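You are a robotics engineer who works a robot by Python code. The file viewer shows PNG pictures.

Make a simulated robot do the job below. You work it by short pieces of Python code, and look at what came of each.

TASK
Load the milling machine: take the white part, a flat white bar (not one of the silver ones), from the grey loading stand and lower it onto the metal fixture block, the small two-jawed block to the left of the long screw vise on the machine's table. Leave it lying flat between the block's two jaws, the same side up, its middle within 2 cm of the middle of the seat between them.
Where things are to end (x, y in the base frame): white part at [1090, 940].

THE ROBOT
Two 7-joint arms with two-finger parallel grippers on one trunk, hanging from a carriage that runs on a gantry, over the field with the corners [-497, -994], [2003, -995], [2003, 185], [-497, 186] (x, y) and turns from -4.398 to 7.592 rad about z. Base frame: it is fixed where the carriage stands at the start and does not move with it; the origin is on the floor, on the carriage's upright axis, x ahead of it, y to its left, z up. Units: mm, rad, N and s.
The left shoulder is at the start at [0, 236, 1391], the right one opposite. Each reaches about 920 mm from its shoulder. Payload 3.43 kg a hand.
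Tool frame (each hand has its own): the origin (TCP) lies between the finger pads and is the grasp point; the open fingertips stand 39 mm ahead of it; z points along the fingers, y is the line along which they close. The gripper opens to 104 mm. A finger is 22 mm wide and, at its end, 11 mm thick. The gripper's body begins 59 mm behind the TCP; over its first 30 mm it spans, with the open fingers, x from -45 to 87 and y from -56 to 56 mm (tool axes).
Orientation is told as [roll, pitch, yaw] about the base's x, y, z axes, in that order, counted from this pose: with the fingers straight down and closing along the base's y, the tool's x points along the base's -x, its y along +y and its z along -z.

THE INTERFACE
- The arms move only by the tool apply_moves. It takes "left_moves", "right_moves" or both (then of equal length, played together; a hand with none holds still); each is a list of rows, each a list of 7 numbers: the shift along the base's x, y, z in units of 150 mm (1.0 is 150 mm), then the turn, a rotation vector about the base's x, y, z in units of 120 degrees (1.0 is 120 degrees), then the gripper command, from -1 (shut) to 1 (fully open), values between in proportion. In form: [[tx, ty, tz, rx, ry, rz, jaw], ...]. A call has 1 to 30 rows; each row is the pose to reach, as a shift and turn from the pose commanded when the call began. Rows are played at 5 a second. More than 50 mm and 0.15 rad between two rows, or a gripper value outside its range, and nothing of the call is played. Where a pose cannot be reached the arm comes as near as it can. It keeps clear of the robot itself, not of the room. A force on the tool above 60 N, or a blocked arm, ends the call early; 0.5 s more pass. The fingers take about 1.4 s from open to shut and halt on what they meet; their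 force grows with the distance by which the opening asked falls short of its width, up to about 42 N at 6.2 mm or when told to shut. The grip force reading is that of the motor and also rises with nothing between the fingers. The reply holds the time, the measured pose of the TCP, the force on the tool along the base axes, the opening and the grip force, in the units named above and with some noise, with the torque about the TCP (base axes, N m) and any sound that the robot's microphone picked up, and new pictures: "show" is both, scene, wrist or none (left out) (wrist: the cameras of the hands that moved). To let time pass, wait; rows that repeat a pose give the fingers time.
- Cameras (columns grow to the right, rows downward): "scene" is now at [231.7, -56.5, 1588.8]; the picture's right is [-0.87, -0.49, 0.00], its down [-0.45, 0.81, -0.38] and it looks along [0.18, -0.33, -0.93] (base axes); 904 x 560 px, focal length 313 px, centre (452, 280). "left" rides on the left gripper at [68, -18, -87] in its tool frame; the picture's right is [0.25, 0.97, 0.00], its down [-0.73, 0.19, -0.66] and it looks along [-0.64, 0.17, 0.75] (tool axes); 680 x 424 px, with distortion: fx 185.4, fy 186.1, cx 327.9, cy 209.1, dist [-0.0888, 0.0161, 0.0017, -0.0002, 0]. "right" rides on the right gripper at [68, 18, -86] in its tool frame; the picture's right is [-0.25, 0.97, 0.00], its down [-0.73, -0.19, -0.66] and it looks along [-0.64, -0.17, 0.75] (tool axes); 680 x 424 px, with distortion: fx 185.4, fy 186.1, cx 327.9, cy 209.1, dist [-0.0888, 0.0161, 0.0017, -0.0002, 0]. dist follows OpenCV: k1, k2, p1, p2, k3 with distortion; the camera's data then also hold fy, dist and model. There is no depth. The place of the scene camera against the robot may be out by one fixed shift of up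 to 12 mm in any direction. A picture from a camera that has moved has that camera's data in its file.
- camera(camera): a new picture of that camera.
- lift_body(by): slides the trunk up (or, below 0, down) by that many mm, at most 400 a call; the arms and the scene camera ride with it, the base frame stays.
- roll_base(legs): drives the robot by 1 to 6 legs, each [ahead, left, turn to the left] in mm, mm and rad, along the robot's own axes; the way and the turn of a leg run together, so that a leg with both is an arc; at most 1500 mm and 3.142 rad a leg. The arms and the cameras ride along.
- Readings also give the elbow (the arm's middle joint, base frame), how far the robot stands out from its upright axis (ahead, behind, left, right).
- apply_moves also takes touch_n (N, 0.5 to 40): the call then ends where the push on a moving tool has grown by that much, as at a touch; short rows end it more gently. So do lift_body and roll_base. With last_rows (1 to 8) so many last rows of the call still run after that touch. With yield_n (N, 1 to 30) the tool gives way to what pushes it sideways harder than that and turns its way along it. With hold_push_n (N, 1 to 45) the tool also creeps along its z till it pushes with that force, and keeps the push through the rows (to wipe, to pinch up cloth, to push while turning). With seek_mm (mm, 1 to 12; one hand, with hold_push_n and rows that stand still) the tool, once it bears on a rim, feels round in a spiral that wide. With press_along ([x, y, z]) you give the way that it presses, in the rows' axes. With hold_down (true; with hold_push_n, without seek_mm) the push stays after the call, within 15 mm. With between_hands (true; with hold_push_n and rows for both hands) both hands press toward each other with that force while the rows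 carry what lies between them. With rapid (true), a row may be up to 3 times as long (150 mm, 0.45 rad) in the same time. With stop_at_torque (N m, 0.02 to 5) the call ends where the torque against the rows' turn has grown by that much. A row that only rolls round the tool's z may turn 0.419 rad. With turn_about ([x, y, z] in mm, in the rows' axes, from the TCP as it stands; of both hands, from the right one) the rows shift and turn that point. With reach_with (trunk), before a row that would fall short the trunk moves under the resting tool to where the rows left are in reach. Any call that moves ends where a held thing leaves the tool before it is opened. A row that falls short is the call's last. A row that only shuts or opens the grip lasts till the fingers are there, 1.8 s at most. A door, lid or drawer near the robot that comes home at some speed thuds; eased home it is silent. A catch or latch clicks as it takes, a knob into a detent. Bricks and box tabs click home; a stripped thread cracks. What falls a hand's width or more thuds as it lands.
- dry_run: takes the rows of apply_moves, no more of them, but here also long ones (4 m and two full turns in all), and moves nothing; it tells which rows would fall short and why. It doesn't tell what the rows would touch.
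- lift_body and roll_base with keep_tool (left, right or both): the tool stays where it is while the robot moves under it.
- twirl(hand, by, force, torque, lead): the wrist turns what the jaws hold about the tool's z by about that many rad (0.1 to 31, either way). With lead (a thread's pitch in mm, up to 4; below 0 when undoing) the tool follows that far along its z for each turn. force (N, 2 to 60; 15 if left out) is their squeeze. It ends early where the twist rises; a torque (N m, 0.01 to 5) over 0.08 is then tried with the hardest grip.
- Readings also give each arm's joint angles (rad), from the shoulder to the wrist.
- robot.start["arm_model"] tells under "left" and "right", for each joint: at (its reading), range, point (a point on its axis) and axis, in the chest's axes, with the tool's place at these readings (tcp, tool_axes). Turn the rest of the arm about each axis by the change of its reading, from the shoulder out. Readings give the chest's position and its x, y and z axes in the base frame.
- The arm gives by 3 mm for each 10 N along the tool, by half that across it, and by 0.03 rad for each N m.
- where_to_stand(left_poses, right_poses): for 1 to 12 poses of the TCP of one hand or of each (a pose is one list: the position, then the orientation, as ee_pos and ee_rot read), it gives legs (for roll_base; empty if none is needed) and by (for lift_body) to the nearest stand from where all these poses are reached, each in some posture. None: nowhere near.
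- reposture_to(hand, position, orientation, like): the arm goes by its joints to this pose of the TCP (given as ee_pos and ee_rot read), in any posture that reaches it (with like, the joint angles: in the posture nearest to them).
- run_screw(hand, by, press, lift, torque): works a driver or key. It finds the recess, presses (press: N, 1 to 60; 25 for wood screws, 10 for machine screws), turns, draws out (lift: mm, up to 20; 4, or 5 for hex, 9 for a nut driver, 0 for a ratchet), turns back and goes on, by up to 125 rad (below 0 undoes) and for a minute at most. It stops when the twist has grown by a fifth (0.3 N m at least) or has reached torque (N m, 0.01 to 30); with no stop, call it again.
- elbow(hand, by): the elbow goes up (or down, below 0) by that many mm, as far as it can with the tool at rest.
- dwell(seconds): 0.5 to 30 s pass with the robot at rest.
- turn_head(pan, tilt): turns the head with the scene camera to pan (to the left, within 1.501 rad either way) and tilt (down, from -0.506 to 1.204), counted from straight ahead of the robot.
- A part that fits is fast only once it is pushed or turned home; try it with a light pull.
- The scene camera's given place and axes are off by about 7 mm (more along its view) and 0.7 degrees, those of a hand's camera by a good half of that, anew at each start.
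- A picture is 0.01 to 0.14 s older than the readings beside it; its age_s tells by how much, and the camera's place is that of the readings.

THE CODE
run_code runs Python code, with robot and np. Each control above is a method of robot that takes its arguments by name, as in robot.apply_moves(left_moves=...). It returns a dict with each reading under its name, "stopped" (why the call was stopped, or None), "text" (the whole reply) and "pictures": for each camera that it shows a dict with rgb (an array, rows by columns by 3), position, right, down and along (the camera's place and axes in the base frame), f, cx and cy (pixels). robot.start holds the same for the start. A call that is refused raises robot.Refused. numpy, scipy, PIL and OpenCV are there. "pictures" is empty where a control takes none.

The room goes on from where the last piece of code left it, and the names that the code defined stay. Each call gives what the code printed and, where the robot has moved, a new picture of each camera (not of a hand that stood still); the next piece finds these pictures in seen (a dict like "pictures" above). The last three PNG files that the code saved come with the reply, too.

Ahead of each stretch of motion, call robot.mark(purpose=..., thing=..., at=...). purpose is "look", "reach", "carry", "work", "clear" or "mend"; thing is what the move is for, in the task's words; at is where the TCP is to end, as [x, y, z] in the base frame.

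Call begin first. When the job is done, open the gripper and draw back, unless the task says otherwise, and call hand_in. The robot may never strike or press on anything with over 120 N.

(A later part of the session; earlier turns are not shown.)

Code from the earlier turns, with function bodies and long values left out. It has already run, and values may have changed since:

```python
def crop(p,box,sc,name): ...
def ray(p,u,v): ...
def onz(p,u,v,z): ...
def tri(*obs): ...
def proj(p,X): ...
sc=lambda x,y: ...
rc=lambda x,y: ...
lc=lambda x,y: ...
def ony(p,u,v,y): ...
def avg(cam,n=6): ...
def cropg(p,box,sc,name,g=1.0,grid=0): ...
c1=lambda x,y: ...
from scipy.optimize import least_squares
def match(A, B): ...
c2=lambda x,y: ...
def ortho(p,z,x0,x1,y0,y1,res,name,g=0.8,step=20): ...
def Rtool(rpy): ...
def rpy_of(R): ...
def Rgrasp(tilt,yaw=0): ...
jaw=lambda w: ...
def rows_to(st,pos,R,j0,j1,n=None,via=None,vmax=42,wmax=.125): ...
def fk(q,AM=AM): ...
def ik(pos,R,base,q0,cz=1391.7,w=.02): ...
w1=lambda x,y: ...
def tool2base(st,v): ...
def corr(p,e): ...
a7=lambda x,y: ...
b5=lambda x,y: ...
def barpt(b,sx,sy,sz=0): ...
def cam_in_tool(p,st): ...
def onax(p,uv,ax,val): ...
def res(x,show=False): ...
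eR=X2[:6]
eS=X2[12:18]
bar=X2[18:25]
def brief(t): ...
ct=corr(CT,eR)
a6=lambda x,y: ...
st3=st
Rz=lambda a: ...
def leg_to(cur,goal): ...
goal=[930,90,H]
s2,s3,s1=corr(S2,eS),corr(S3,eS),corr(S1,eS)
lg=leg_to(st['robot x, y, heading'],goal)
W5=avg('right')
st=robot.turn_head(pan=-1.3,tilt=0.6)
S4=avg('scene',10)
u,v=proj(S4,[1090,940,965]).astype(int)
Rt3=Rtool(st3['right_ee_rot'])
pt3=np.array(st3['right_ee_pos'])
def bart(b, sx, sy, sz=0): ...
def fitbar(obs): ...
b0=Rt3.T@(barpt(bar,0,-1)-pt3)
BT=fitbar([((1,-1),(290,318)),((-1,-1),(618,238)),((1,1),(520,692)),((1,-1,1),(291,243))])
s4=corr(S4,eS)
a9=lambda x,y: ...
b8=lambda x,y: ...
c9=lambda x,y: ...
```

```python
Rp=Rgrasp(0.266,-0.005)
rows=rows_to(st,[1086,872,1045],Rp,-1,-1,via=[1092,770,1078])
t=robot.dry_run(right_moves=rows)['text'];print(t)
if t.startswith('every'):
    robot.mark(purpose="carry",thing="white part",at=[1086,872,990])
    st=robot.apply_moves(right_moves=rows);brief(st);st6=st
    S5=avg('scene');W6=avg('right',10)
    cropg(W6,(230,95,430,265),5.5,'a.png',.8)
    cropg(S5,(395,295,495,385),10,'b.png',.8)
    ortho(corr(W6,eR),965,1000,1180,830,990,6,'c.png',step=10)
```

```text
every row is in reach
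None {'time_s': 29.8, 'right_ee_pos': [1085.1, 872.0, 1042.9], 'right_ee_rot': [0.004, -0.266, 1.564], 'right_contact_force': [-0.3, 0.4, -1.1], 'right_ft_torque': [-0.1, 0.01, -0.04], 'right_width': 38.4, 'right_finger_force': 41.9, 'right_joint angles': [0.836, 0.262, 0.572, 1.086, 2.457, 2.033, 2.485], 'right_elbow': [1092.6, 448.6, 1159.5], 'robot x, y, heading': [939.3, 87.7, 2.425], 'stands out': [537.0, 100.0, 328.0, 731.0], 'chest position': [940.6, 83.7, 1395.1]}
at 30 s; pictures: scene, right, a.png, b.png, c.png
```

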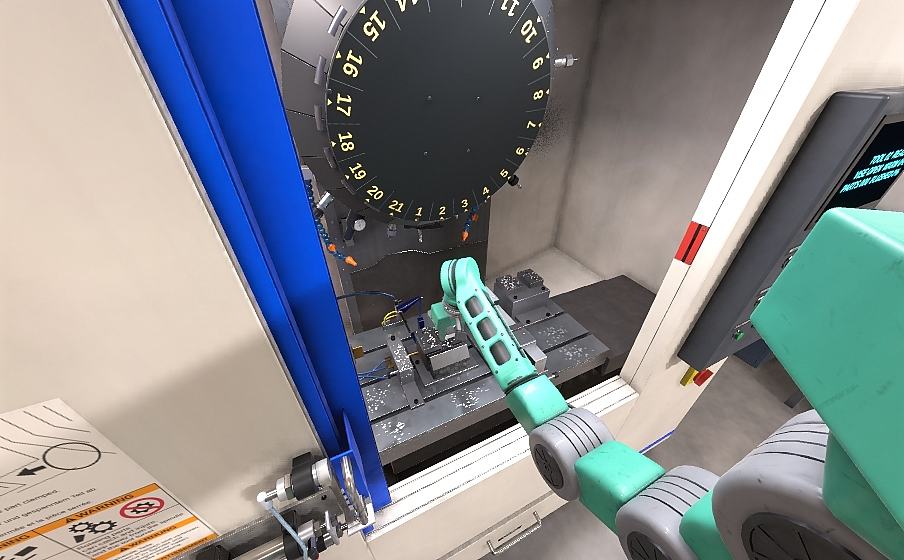

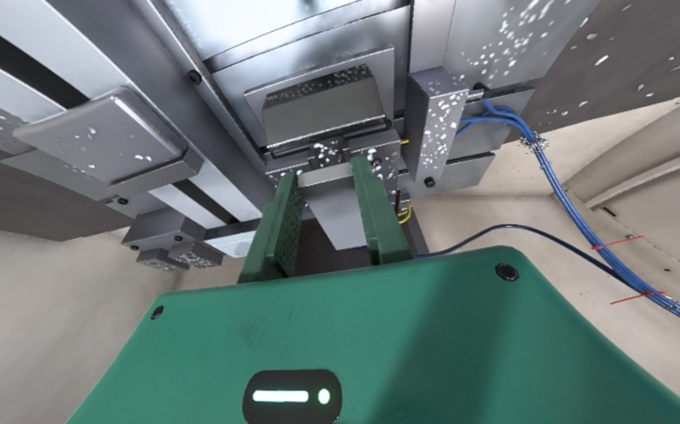

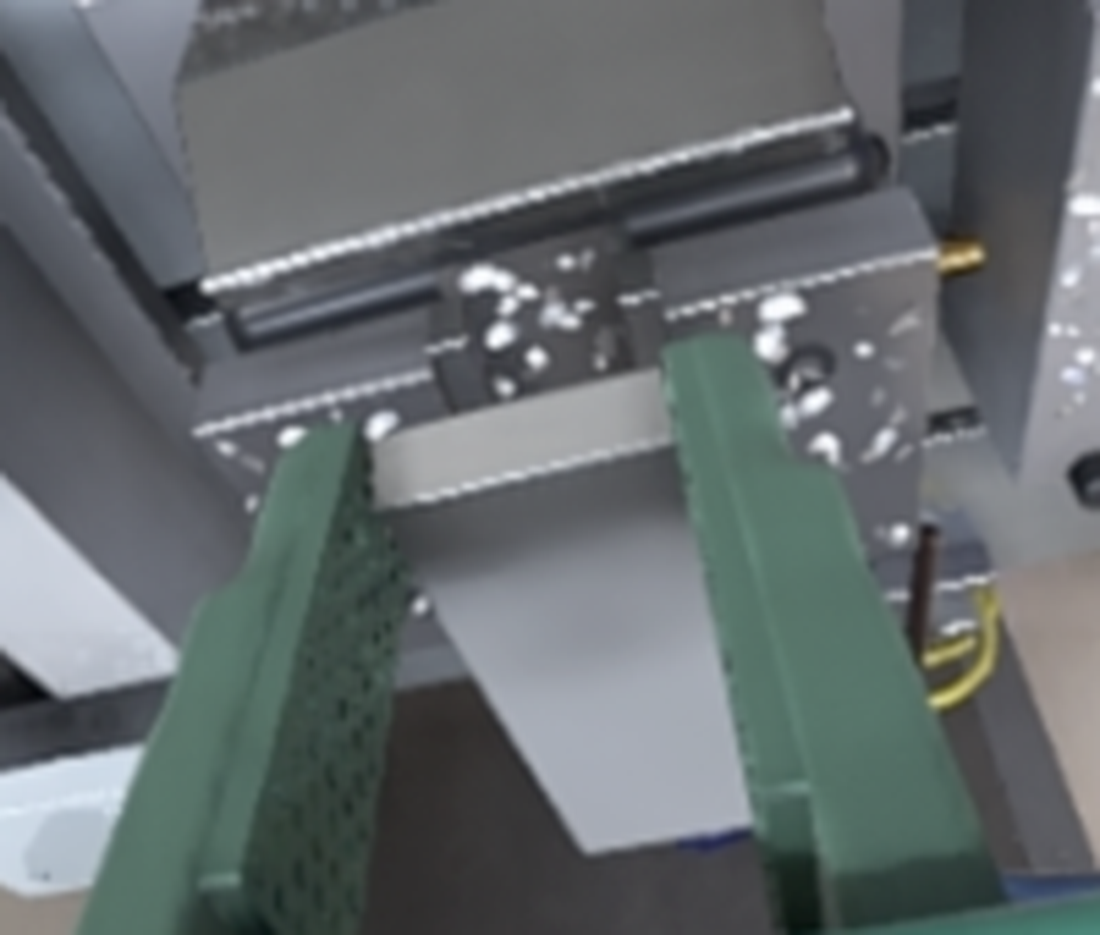

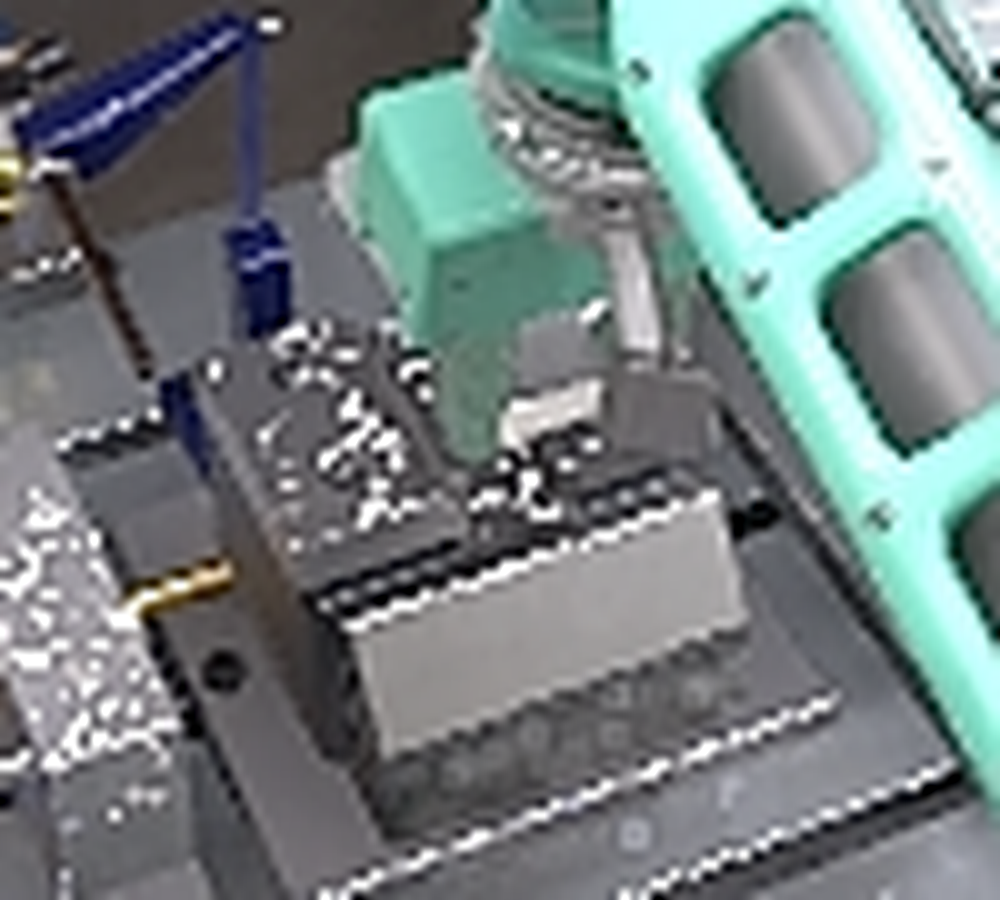

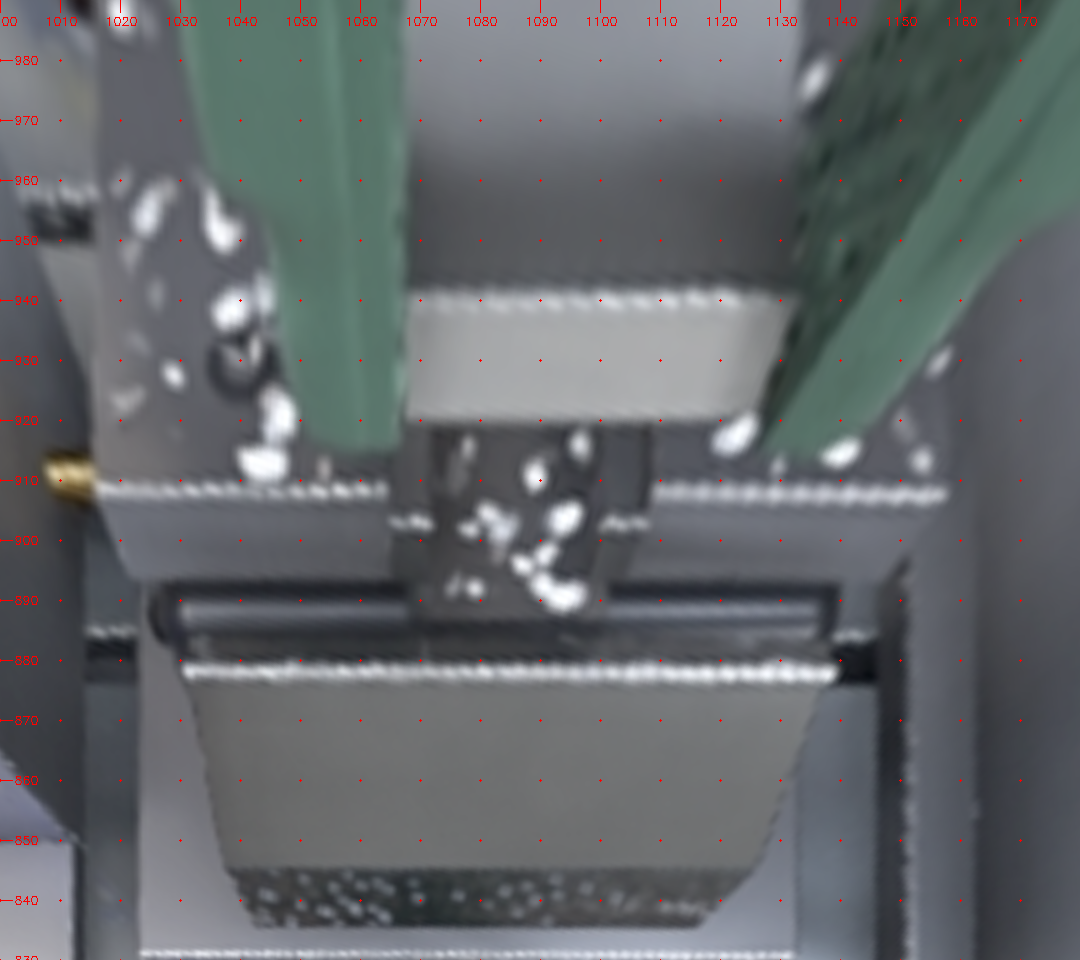

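```python
w55=lambda x,y:np.array([230+x/5.5-.5,95+y/5.5-.5])
p9=lambda x,y:np.array([378+x/9-.5,293+y/9-.5]);p12=lambda x,y:np.array([475+x/12-.5,355+y/12-.5]);p10=lambda x,y:np.array([395+x/10-.5,295+y/10-.5]);p8=lambda x,y:np.array([290+x/8-.5,215+y/8-.5])
LM={'jawR':dict(W6=w55(193,435),S4=p9(803,384)),'jawL':dict(W6=w55(937,249),S4=p9(416,514)),
'chipR':dict(W6=w55(420,604),S4=p9(594,256)),'chipL':dict(W6=w55(899,533),S4=p9(347,353)),
'covR':dict(W6=w55(203,289),S4=p9(800,465)),'covL':dict(W6=w55(853,112),S4=p9(465,580)),
'vise1':dict(W5=p8(293,366),S4=p9(835,143)),'vise2':dict(W5=p8(350,434),S4=p9(728,10)),
'baseR':dict(W6=np.array([244.5,94.5]),S4=p9(903,653)),'baseL':dict(W6=np.array([394,48]),S4=p9(420,835)),
'bolt':dict(W6=np.array([429.5,183]),S4=p9(134,402))}
names=list(LM);cams=dict(W5=corr(W5,eR),W6=corr(W6,eR),S4=s4)
X0=np.array([tri(*[(cams[k],*v) for k,v in LM[n].items()])[0] for n in names])
def f(x):
    e=x[:6];P=x[6:].reshape(-1,3);c=dict(cams);c['S4']=corr(S4,e);s5=corr(S5,e);o=[]
    for n,X in zip(names,P):
        for k,v in LM[n].items(): o+=list((proj(c[k],X)-v)/.5)
    for cc,uv in [((1,1),(263,88)),((-1,1),(95,160))]: o+=list((proj(c['S4'],tool2base(st5b,bart(BT,*cc)))-p12(*uv))/.5)
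    for cc,uv in [((-1,1),(328,165)),((-1,-1),(503,408))]: o+=list((proj(s5,tool2base(st6,bart(BT,*cc)))-p10(*uv))/.5)
    return np.r_[o,(e-eS)/np.r_[[6]*3,[.008]*3]]
st5b={'right_ee_pos':[1109.4,589.1,1079.8],'right_ee_rot':[-0.004,-0.264,1.549]}
z=least_squares(f,np.r_[eS,X0.ravel()],x_scale='jac');print(z.fun.round(1));eS2=z.x[:6];print(eS2)
for n,X in zip(names,z.x[6:].reshape(-1,3)):print(n,X.round(1))
zj=z.x[6:].reshape(-1,3)[:4,2].mean();print(zj)
ortho(corr(W6,eR),zj,1045,1125,870,930,12,'a.png',step=5,g=.6)
ortho(corr(S4,eS2),zj,1000,1180,850,1010,5,'b.png',step=10)
print([tool2base(st6,bart(BT,*c)).round(1) for c in [(-1,-1,1),(1,-1,1),(-1,1,1),(1,1,1)]],tool2base(st6,[-11,0,26.3]),tool2base(st6,[11,0,26.3]))
print(w55(588,857),a6(520,692))
```

```text
[ 0.  -0.2  0.1 -0.7 -0.  -0.1 -0.1 -0.2  3.  -2.3  4.6 -4.  -0.   0.1 -0.   0.2  0.1 -0.1  0.3 -0.2  0.1  0.1  0.2  0.3 -0.9  0.6 -1.   0.7 -0.8
  0.5 -0.8  0.6 -0.4  0.2 -1.   0.6 -0.1 -0.1 -0.2 -0.1  0.  -0.  -0.  -0.   1.   0.1  0.5 -1.1 -0.8  0.4 -2.8  3.1 -2.   1.1 -0.8  1.6 -0.  -0.6]
[-12.3362  14.5725  -2.6528   0.0046   0.0003  -0.0023]
jawR [1156.6  906.   967. ]
jawL [1017.5  904.4  969.1]
chipR [1180.5 1111.8  858. ]
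chipL [1022.2  979.7  971. ]
covR [1147.   888.1  948.9]
covL [1026.8  887.   950.9]
vise1 [1221.3 1007.7  969.9]
vise2 [1222.4 1097.6  970.4]
baseR [1171.7  858.8  873.2]
baseL [996.2 858.9 876.3]
bolt [ 957.4 1020.6  939.7]
941.2838675471718
[array([1066. ,  873.6, 1013.3]), array([1104.1,  873.7, 1013.2]), array([1065.6,  993.6, 1013.4]), array([1103.7,  993.7, 1013.3])] [1085.1139  889.527  1020.4168] [1084.9697  868.3012 1014.6336]
[336.4091 250.3182] [336.1667 249.8333]
at 30 s; pictures: a.png, b.png
```

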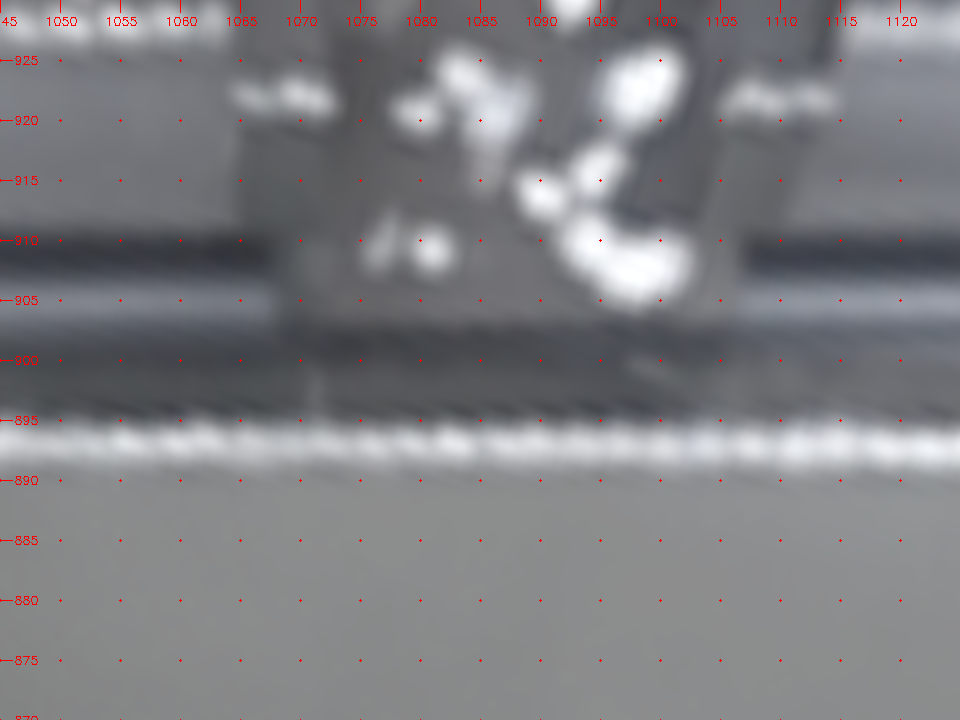

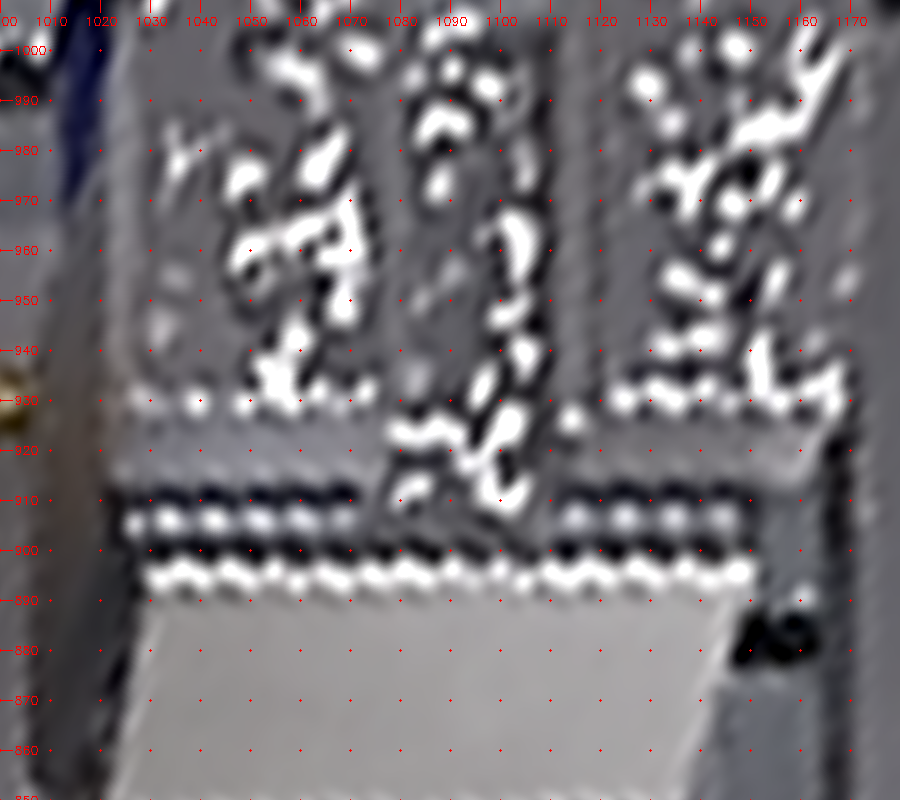

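```python
del LM['chipR'];names=list(LM)
X0=np.array([tri(*[(cams[k],*v) for k,v in LM[n].items()])[0] for n in names])
z=least_squares(f,np.r_[eS,X0.ravel()],x_scale='jac',loss='cauchy',f_scale=1.5);print(z.fun.round(1));eS2=z.x[:6];print(eS2)
for n,X in zip(names,z.x[6:].reshape(-1,3)):print(n,X.round(1))
zj=z.x[6:].reshape(-1,3)[:3,2].mean();print(zj,cams['W6']['position'])
ortho(corr(W6,eR),zj,1045,1125,870,945,12,'a.png',step=5,g=.6)
ortho(corr(S4,eS2),zj,1000,1180,850,1010,5,'b.png',step=10)
ortho(corr(W6,eR),zj,940,1300,760,1020,3,'c.png',step=20,g=.7)
```

```text
[ -0.1  -4.   -0.2  -2.   -2.1  -9.1  -1.   -2.6   0.5  -2.5   0.1  -1.   -2.5   2.   -1.    0.9  -0.8  -8.4  -2.8  -3.   -2.7   1.1  -2.9   2.
  -2.4   1.6  -2.1   1.4  -5.5   2.7  -2.2   1.4   0.4 -10.5  -5.9  -1.1   0.4  -3.1   0.   -1.5  -8.2  -1.8  -8.9  -2.7  -8.6  -2.4 -11.    0.7
  -0.   -0.    0.    0.   -0.    0. ]
[-0.607   7.7151  1.9533 -0.008   0.0005  0.0023]
jawR [1204.9  970.2  885.3]
jawL [1022.9  889.3  981.3]
chipL [1027.   956.2  986.4]
covR [1179.9  928.1  886.9]
covL [1030.1  875.6  962.7]
vise1 [1217.7  984.1  978.5]
vise2 [1218.9 1070.   980. ]
baseR [1188.   867.7  845.4]
baseL [996.8 853.5 878.9]
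bolt [ 964.9 1001.9  950.9]
951.0000006249174 [1067.4609  785.6516 1111.7493]
at 30 s; pictures: a.png, b.png, c.png
```

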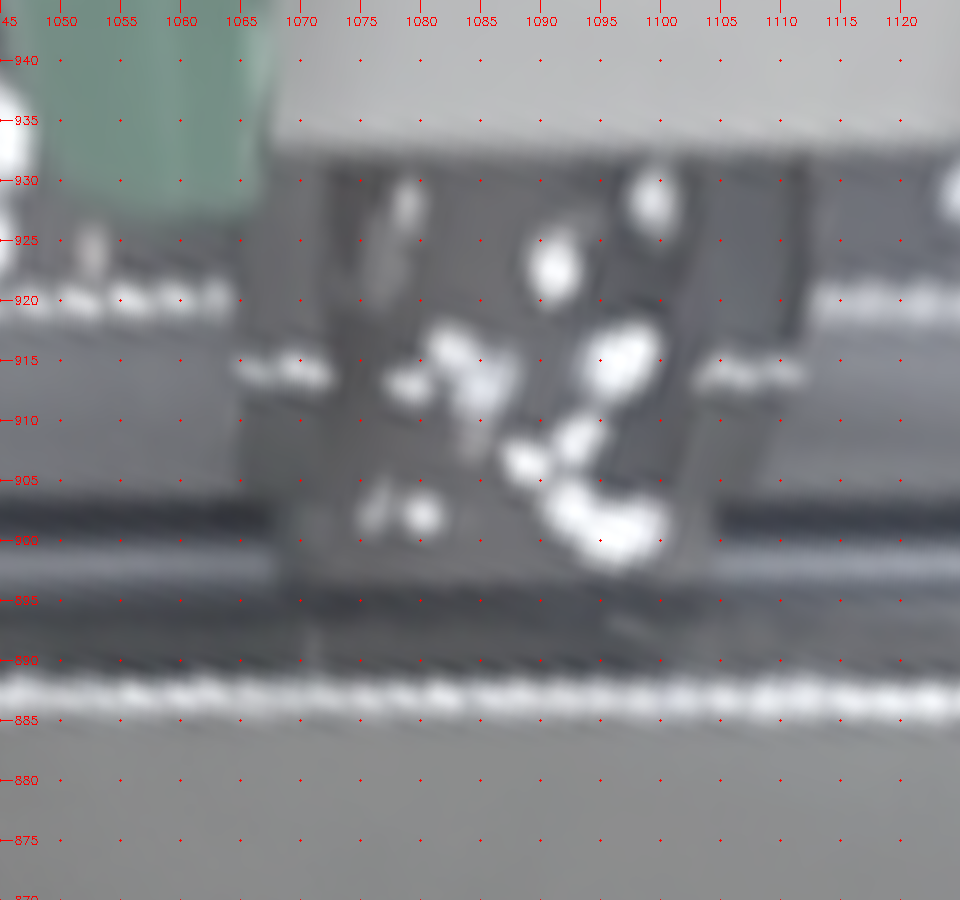

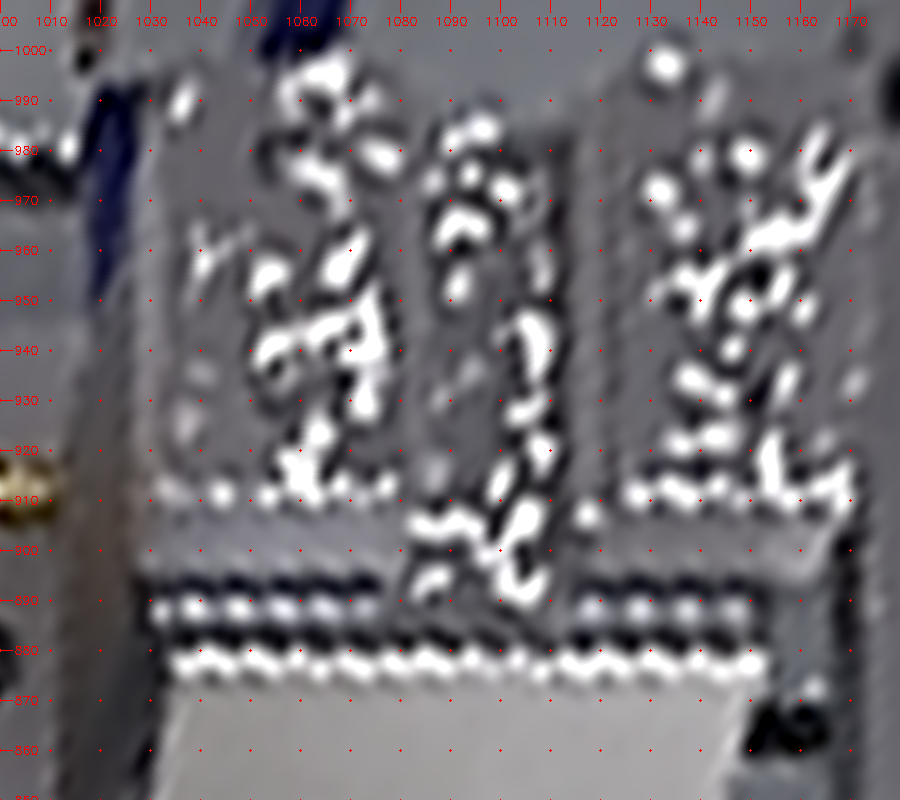

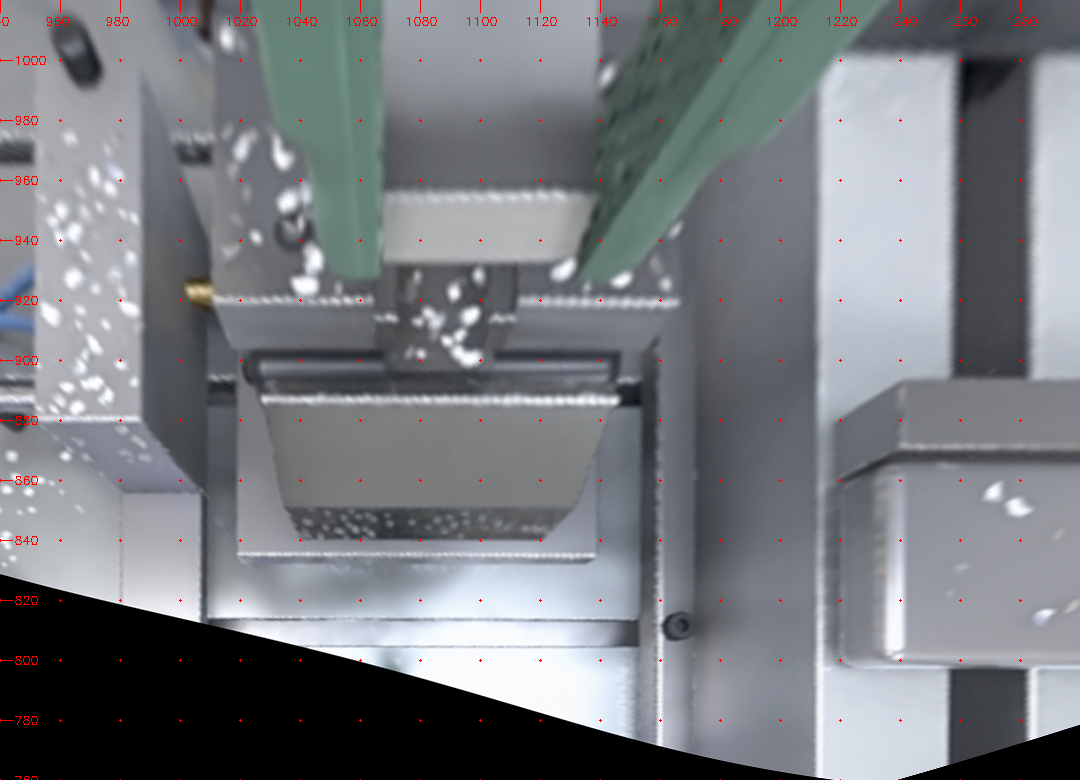

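```python
wt=np.ones(len(f(np.r_[eS,X0.ravel()])));wt[-8:-6]=.2
z=least_squares(lambda x:f(x)*wt,np.r_[eS,X0.ravel()],x_scale='jac');print(z.fun.round(1));eS2=z.x[:6];print(eS2)
sd=np.sqrt(np.diag(np.linalg.inv(z.jac.T@z.jac)))[6:].reshape(-1,3)
for n,X,d in zip(names,z.x[6:].reshape(-1,3),sd):print(n,X.round(1),d.round(1))
zj=z.x[6:].reshape(-1,3)[:3,2].mean();print(zj)
ortho(corr(W6,eR),zj,1045,1125,870,945,12,'a.png',step=5,g=.6)
ortho(corr(S4,eS2),zj,1000,1180,850,1010,5,'b.png',step=10)
```

```text
[ 0.  -0.4  0.  -1.1 -0.  -0.  -0.  -0.1  0.  -0.   0.  -0.1  0.3 -0.2  0.7 -0.6  0.1  0.1  0.3  0.4 -0.4  0.2 -0.4  0.3 -0.2  0.1 -0.2  0.1 -0.1
  0.  -0.1  0.1  0.   0.   0.1  0.1  0.  -0.1 -0.  -0.2  0.3  0.9 -0.3 -0.2 -0.5  0.1 -0.6  0.6 -0.6  0.1 -0.4  0.6 -1.1 -0.1]
[-4.2819  8.3402 -0.4326 -0.0028 -0.0084  0.0012]
jawR [1152.7  900.7  973.3] [ 7.3 10.1 12. ]
jawL [1017.3  904.9  968.4] [1.  2.3 2.8]
chipL [1021.9  981.1  969.9] [0.9 3.7 2.8]
covR [1146.4  887.5  949.8] [4.6 6.1 9.5]
covL [1026.6  887.5  950.1] [0.8 2.1 3.2]
vise1 [1220.3 1006.9  969.8] [2.  5.1 2.7]
vise2 [1221.  1096.4  970.3] [2.1 5.9 2.9]
baseR [1171.6  858.9  872.9] [2.4 1.9 5.4]
baseL [995.7 859.4 875. ] [1.  1.1 3.1]
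bolt [ 956.5 1022.4  938.3] [1.5 3.3 2.5]
970.5477896871984
at 30 s; pictures: a.png, b.png
```

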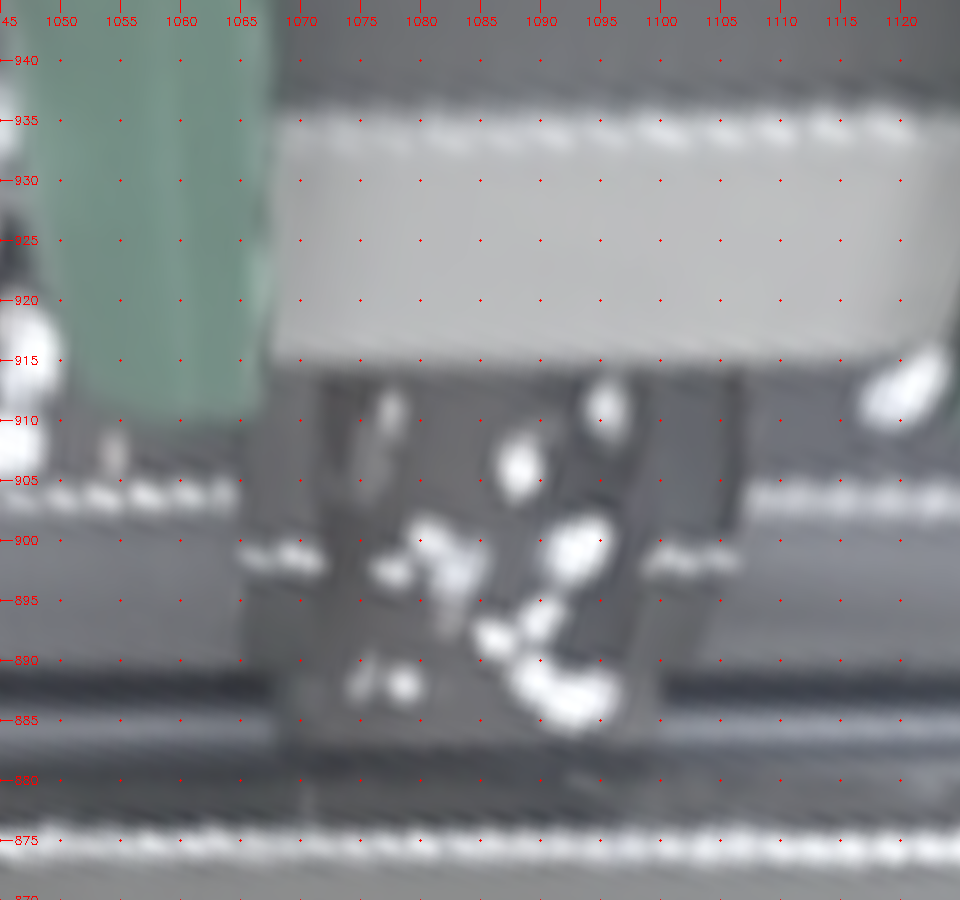

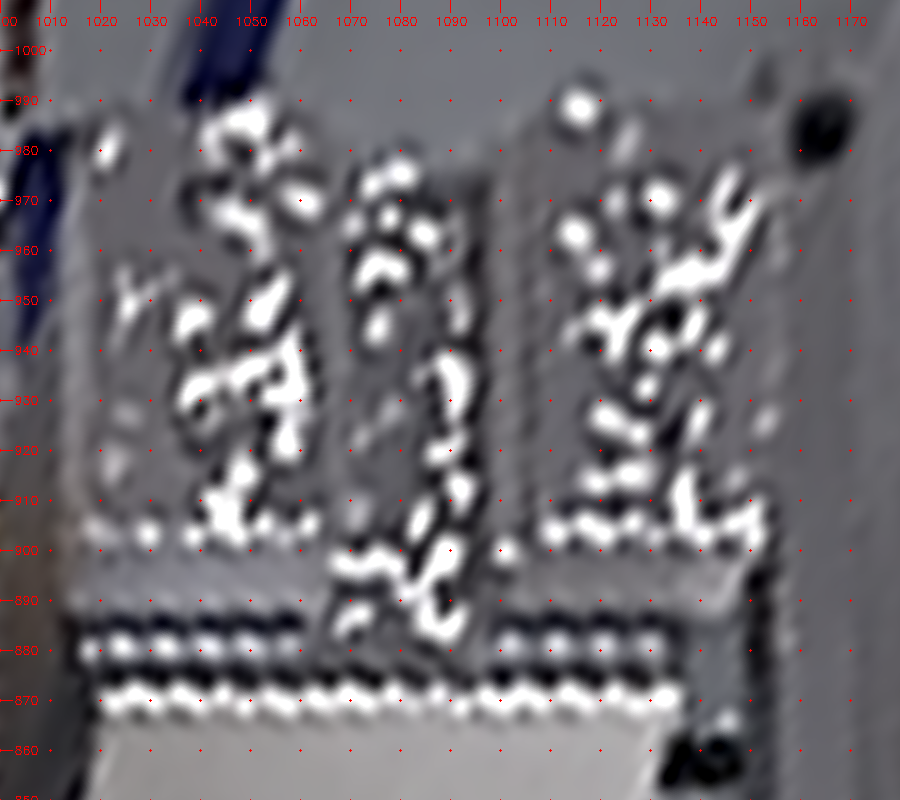

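```python
robot.mark(purpose="carry",thing="white part",at=[1086,880,994])
Rn=Rz(-0.006)@Rtool(st['right_ee_rot'])
st=robot.apply_moves(right_moves=rows_to(st,[1085.8,879.5,1008],Rn,-1,-1,n=5));brief(st);st7=st
W7=avg('right',10);S6=avg('scene')
print([tool2base(st,bart(BT,*c)).round(1) for c in [(-1,-1,1),(1,-1,1),(-1,1,1),(1,1,1)]])
cropg(W7,(230,125,440,275),5.2,'a.png',.8)
ortho(corr(W7,eR),zj,1000,1180,850,1010,6,'b.png',step=10)
cropg(S6,(395,295,495,385),10,'c.png',.8)
```

```text
None {'time_s': 31.1, 'right_ee_pos': [1086.7, 880.6, 1010.3], 'right_ee_rot': [0.004, -0.266, 1.564], 'right_contact_force': [-0.4, 0.6, -1.5], 'right_ft_torque': [-0.12, -0.01, -0.02], 'right_width': 38.4, 'right_finger_force': 41.9, 'right_joint angles': [0.838, 0.293, 0.503, 1.044, 2.52, 1.916, 2.545], 'right_elbow': [1091.0, 450.3, 1154.1], 'robot x, y, heading': [939.3, 87.7, 2.425], 'stands out': [537.0, 100.0, 328.0, 738.0], 'chest position': [940.6, 83.7, 1395.2]}
[array([1067.6,  882.2,  980.7]), array([1105.7,  882.3,  980.6]), array([1067.2, 1002.2,  980.8]), array([1105.3, 1002.3,  980.7])]
at 31 s; pictures: scene, right, a.png, b.png, c.png
```

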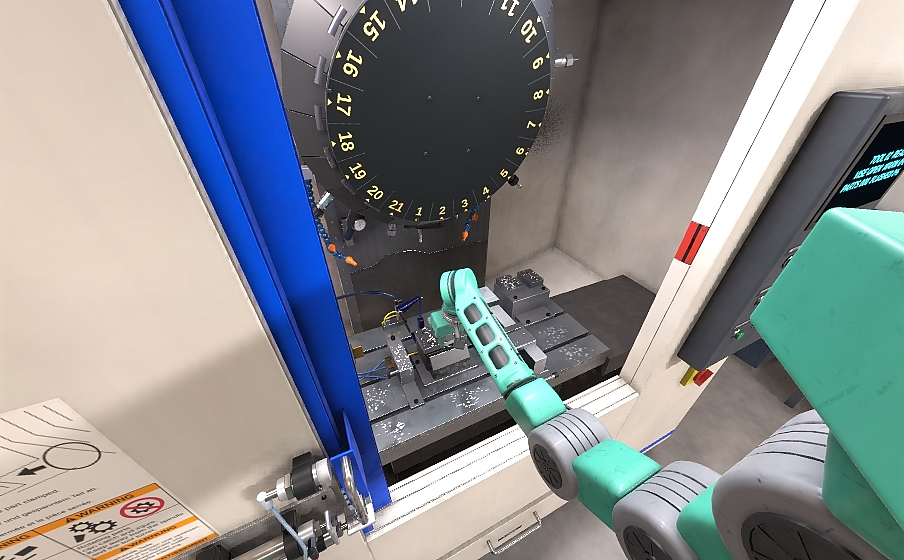

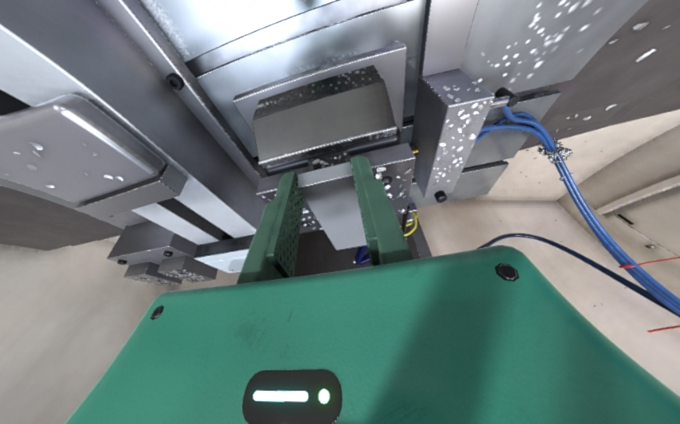

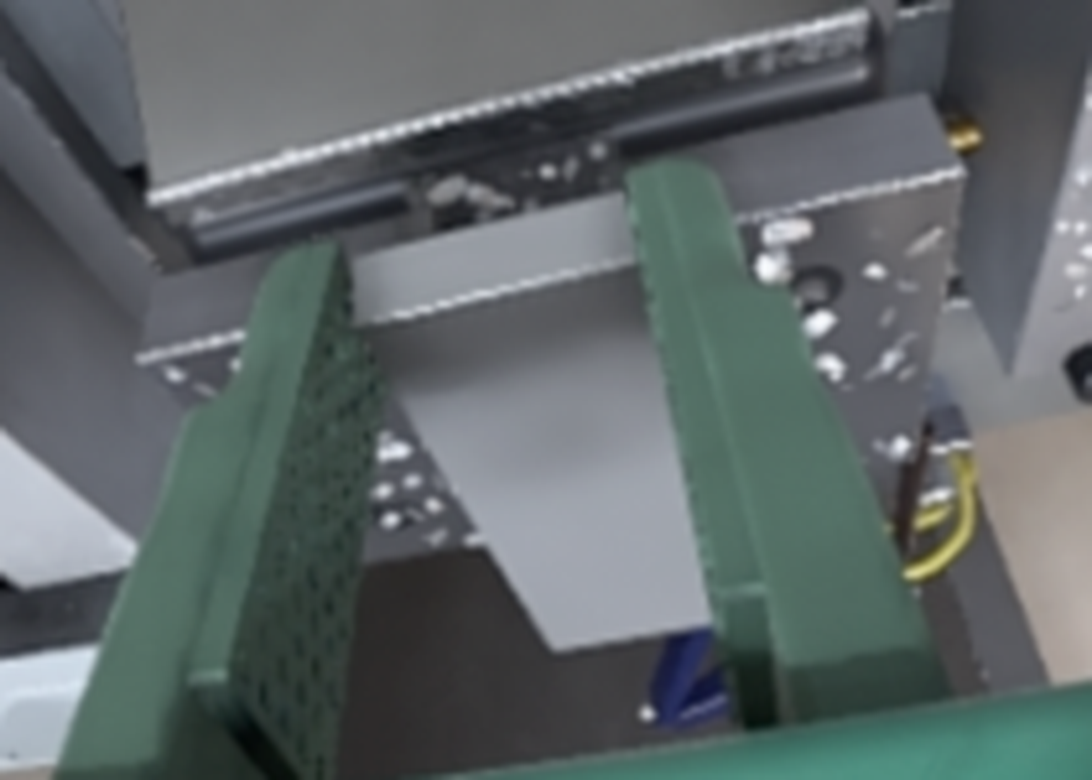

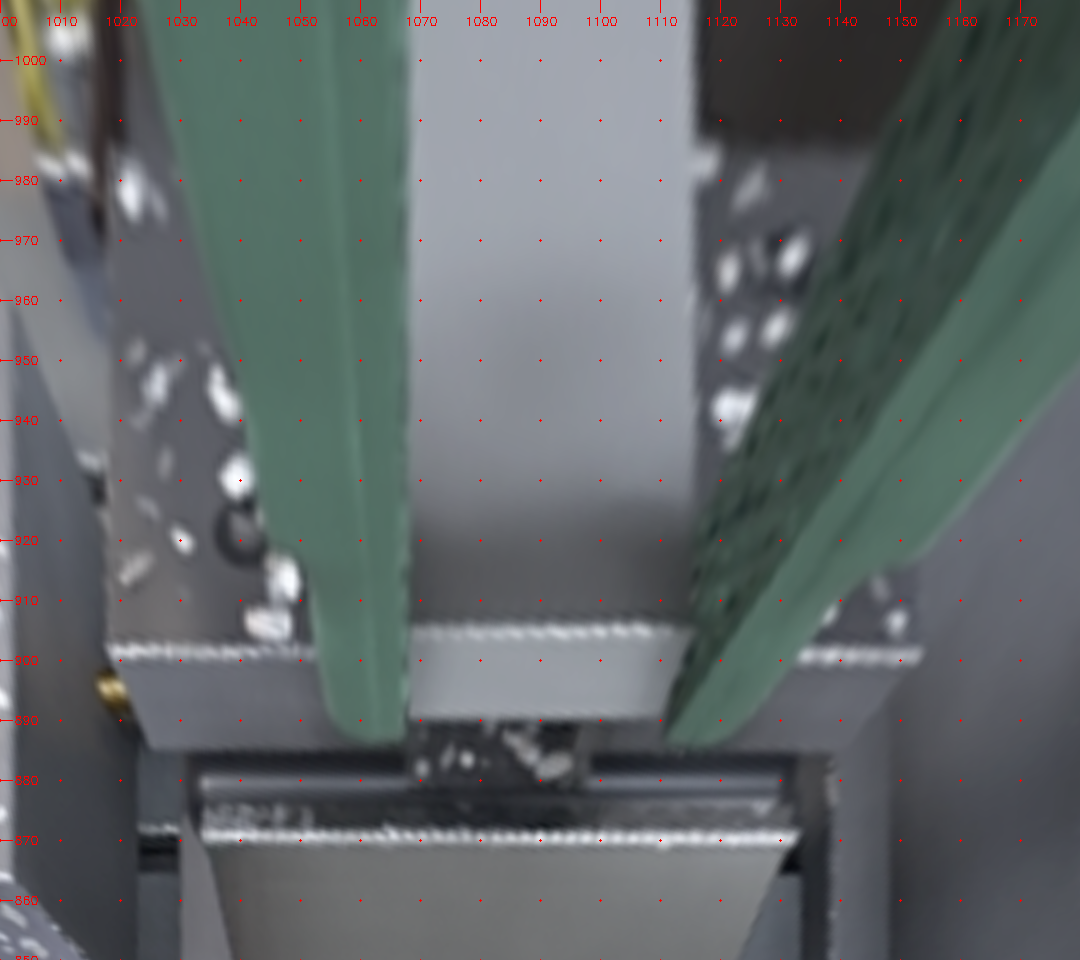

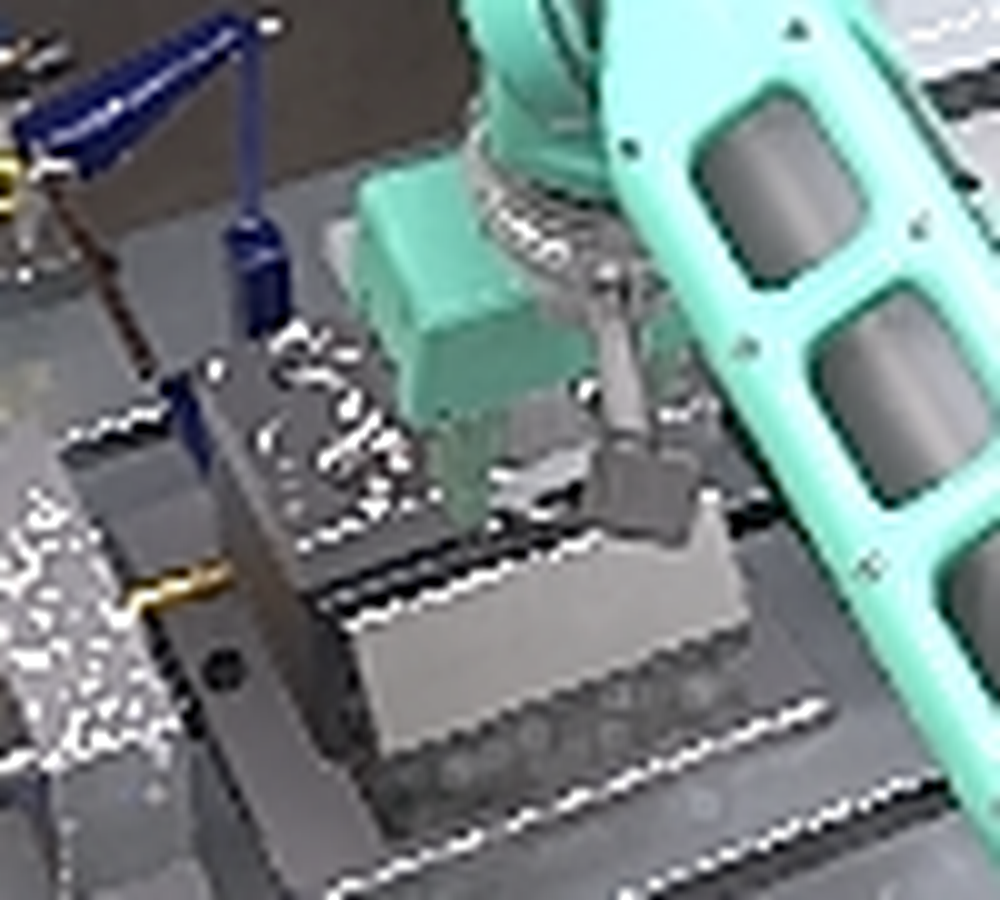

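```python
robot.mark(purpose="carry",thing="white part",at=[1086,878,994])
zs=[3,6.5,9.5,12,14,15.3,16.4,17.4,18.3,19.2,20.1,21]
rows=[[-0.6*min(1,d/6.5)/150,-2.5*min(1,d/6.5)/150,-d/150,0,0,0,-1] for d in zs]
st=robot.apply_moves(right_moves=rows,touch_n=3);brief(st);st8=st
W8=avg('right',10)
print([tool2base(st,bart(BT,*c)).round(1) for c in [(-1,-1,1),(1,-1,1),(-1,1,1),(1,1,1)]])
cropg(W8,(230,135,440,285),5.2,'a.png',.8)
ortho(corr(W8,eR),zj,1000,1180,850,1010,6,'b.png',step=10)
```

```text
stopped in row 12 (right hand): the force on the tool changed by as much as was asked; the commanded pose now lies on the row's line, as far along as the tool got {'time_s': 33.9, 'right_ee_pos': [1085.9, 876.4, 994.0], 'right_ee_rot': [0.003, -0.27, 1.564], 'right_contact_force': [-0.2, -0.1, 0.6], 'right_ft_torque': [0.0, -0.04, 0.01], 'right_width': 38.4, 'right_finger_force': 42.1, 'right_joint angles': [0.838, 0.281, 0.48, 1.047, 2.543, 1.868, 2.569], 'right_elbow': [1093.2, 442.9, 1148.1], 'robot x, y, heading': [939.3, 87.7, 2.425], 'stands out': [537.0, 100.0, 328.0, 736.0], 'chest position': [940.6, 83.9, 1395.1]}
[array([1066.8,  878.1,  964.4]), array([1104.9,  878.3,  964.3]), array([1066.5,  998.1,  965. ]), array([1104.6,  998.3,  964.9])]
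at 34 s; pictures: scene, right, a.png, b.png
```

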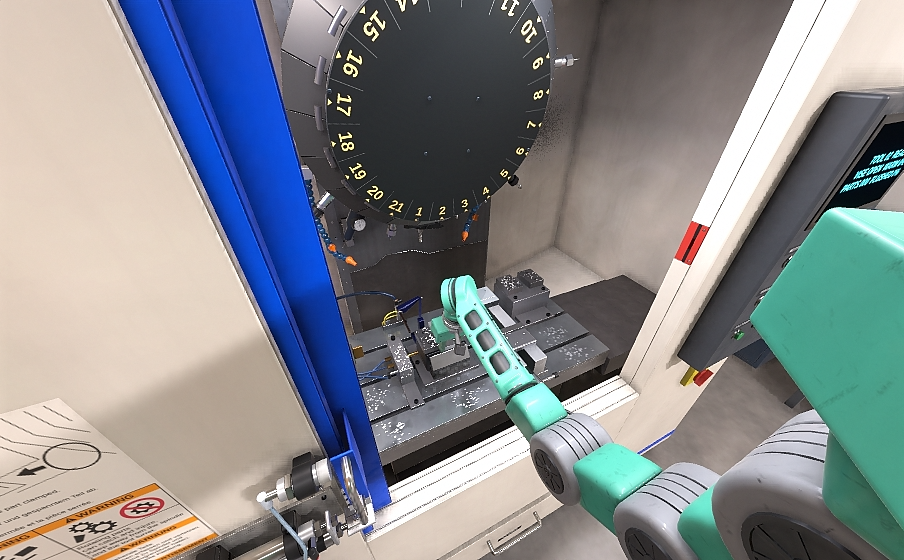

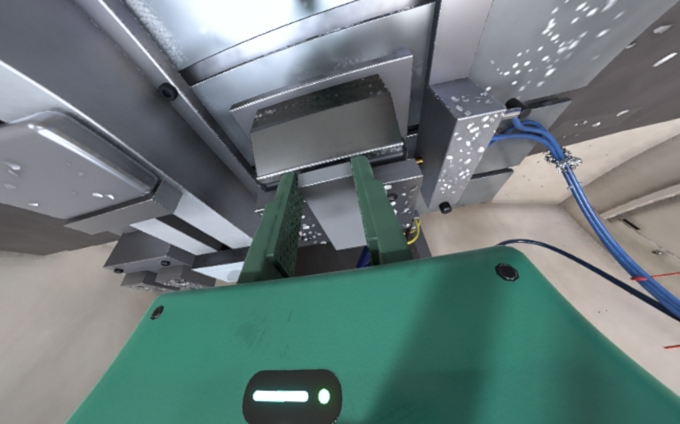

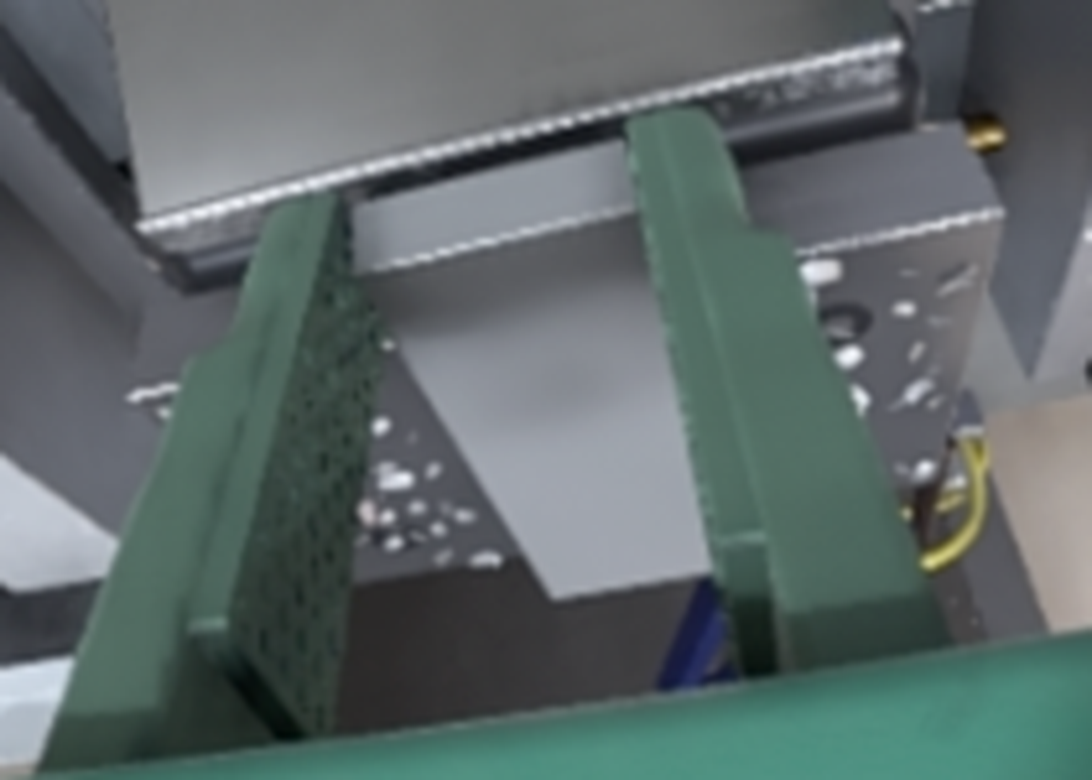

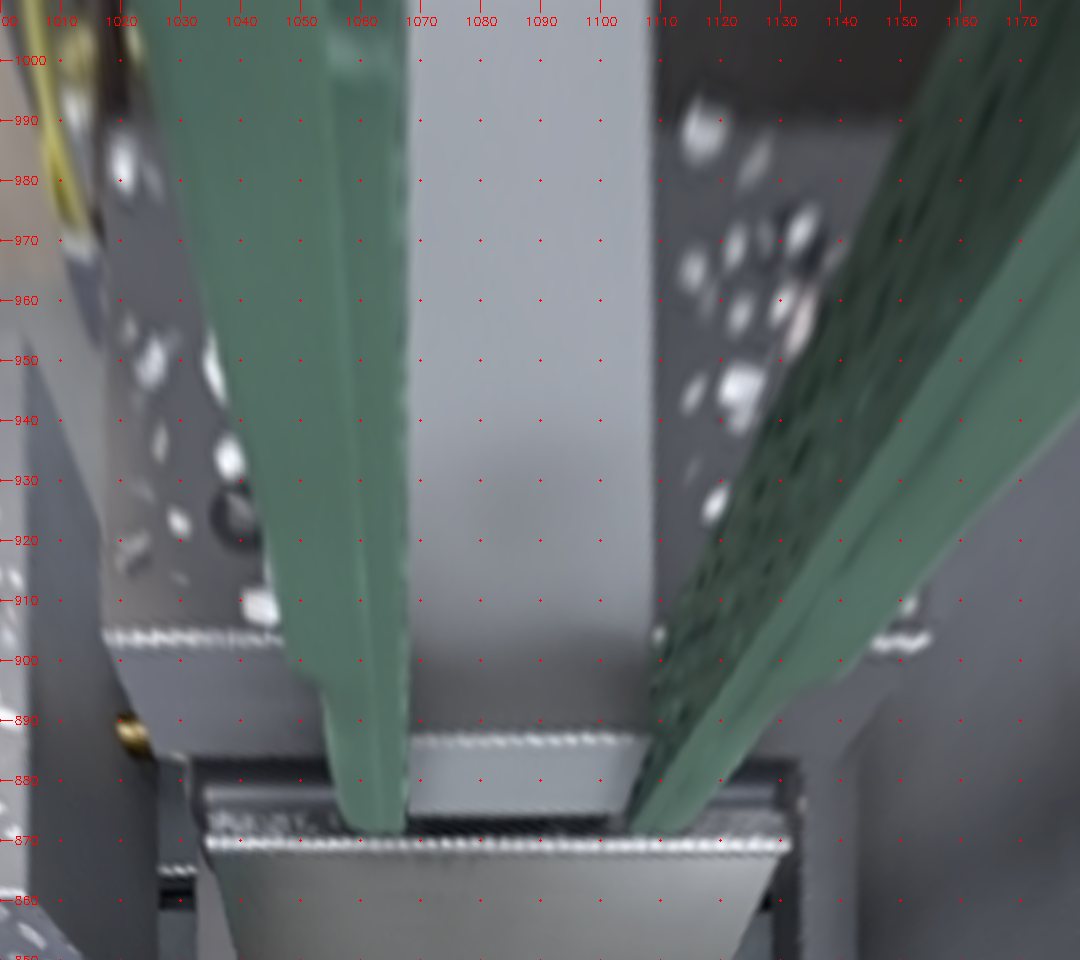

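```python
robot.mark(purpose="clear",thing="white part",at=[1086,800,1040])
rows=[[0,0,0,0,0,0,jaw(54)]]+rows_to(st,[1086,800,1040],None,jaw(54),1,n=6,via=[1086,850,1022])
st=robot.apply_moves(right_moves=rows);brief(st);st9=st
W9=avg('right',10);S7=avg('scene')
cropg(W9,(260,165,410,265),7.5,'a.png',.8)
ortho(corr(W9,eR),zj+6,1000,1180,850,1020,6,'b.png',step=10)
cropg(S7,(395,295,495,385),10,'c.png',.8)
```

```text
None {'time_s': 36.3, 'right_ee_pos': [1087.8, 799.2, 1039.8], 'right_ee_rot': [0.001, -0.272, 1.558], 'right_contact_force': [-0.6, 0.2, -1.2], 'right_ft_torque': [0.01, 0.02, 0.01], 'right_width': 103.4, 'right_finger_force': 0.0, 'right_joint angles': [0.836, -0.033, 0.672, 1.356, 2.393, 2.138, 2.433], 'right_elbow': [1093.4, 382.7, 1127.8], 'robot x, y, heading': [939.3, 87.7, 2.425], 'stands out': [537.0, 100.0, 328.0, 692.0], 'chest position': [940.6, 83.7, 1395.2]}
at 36 s; pictures: scene, right, a.png, b.png, c.png
```

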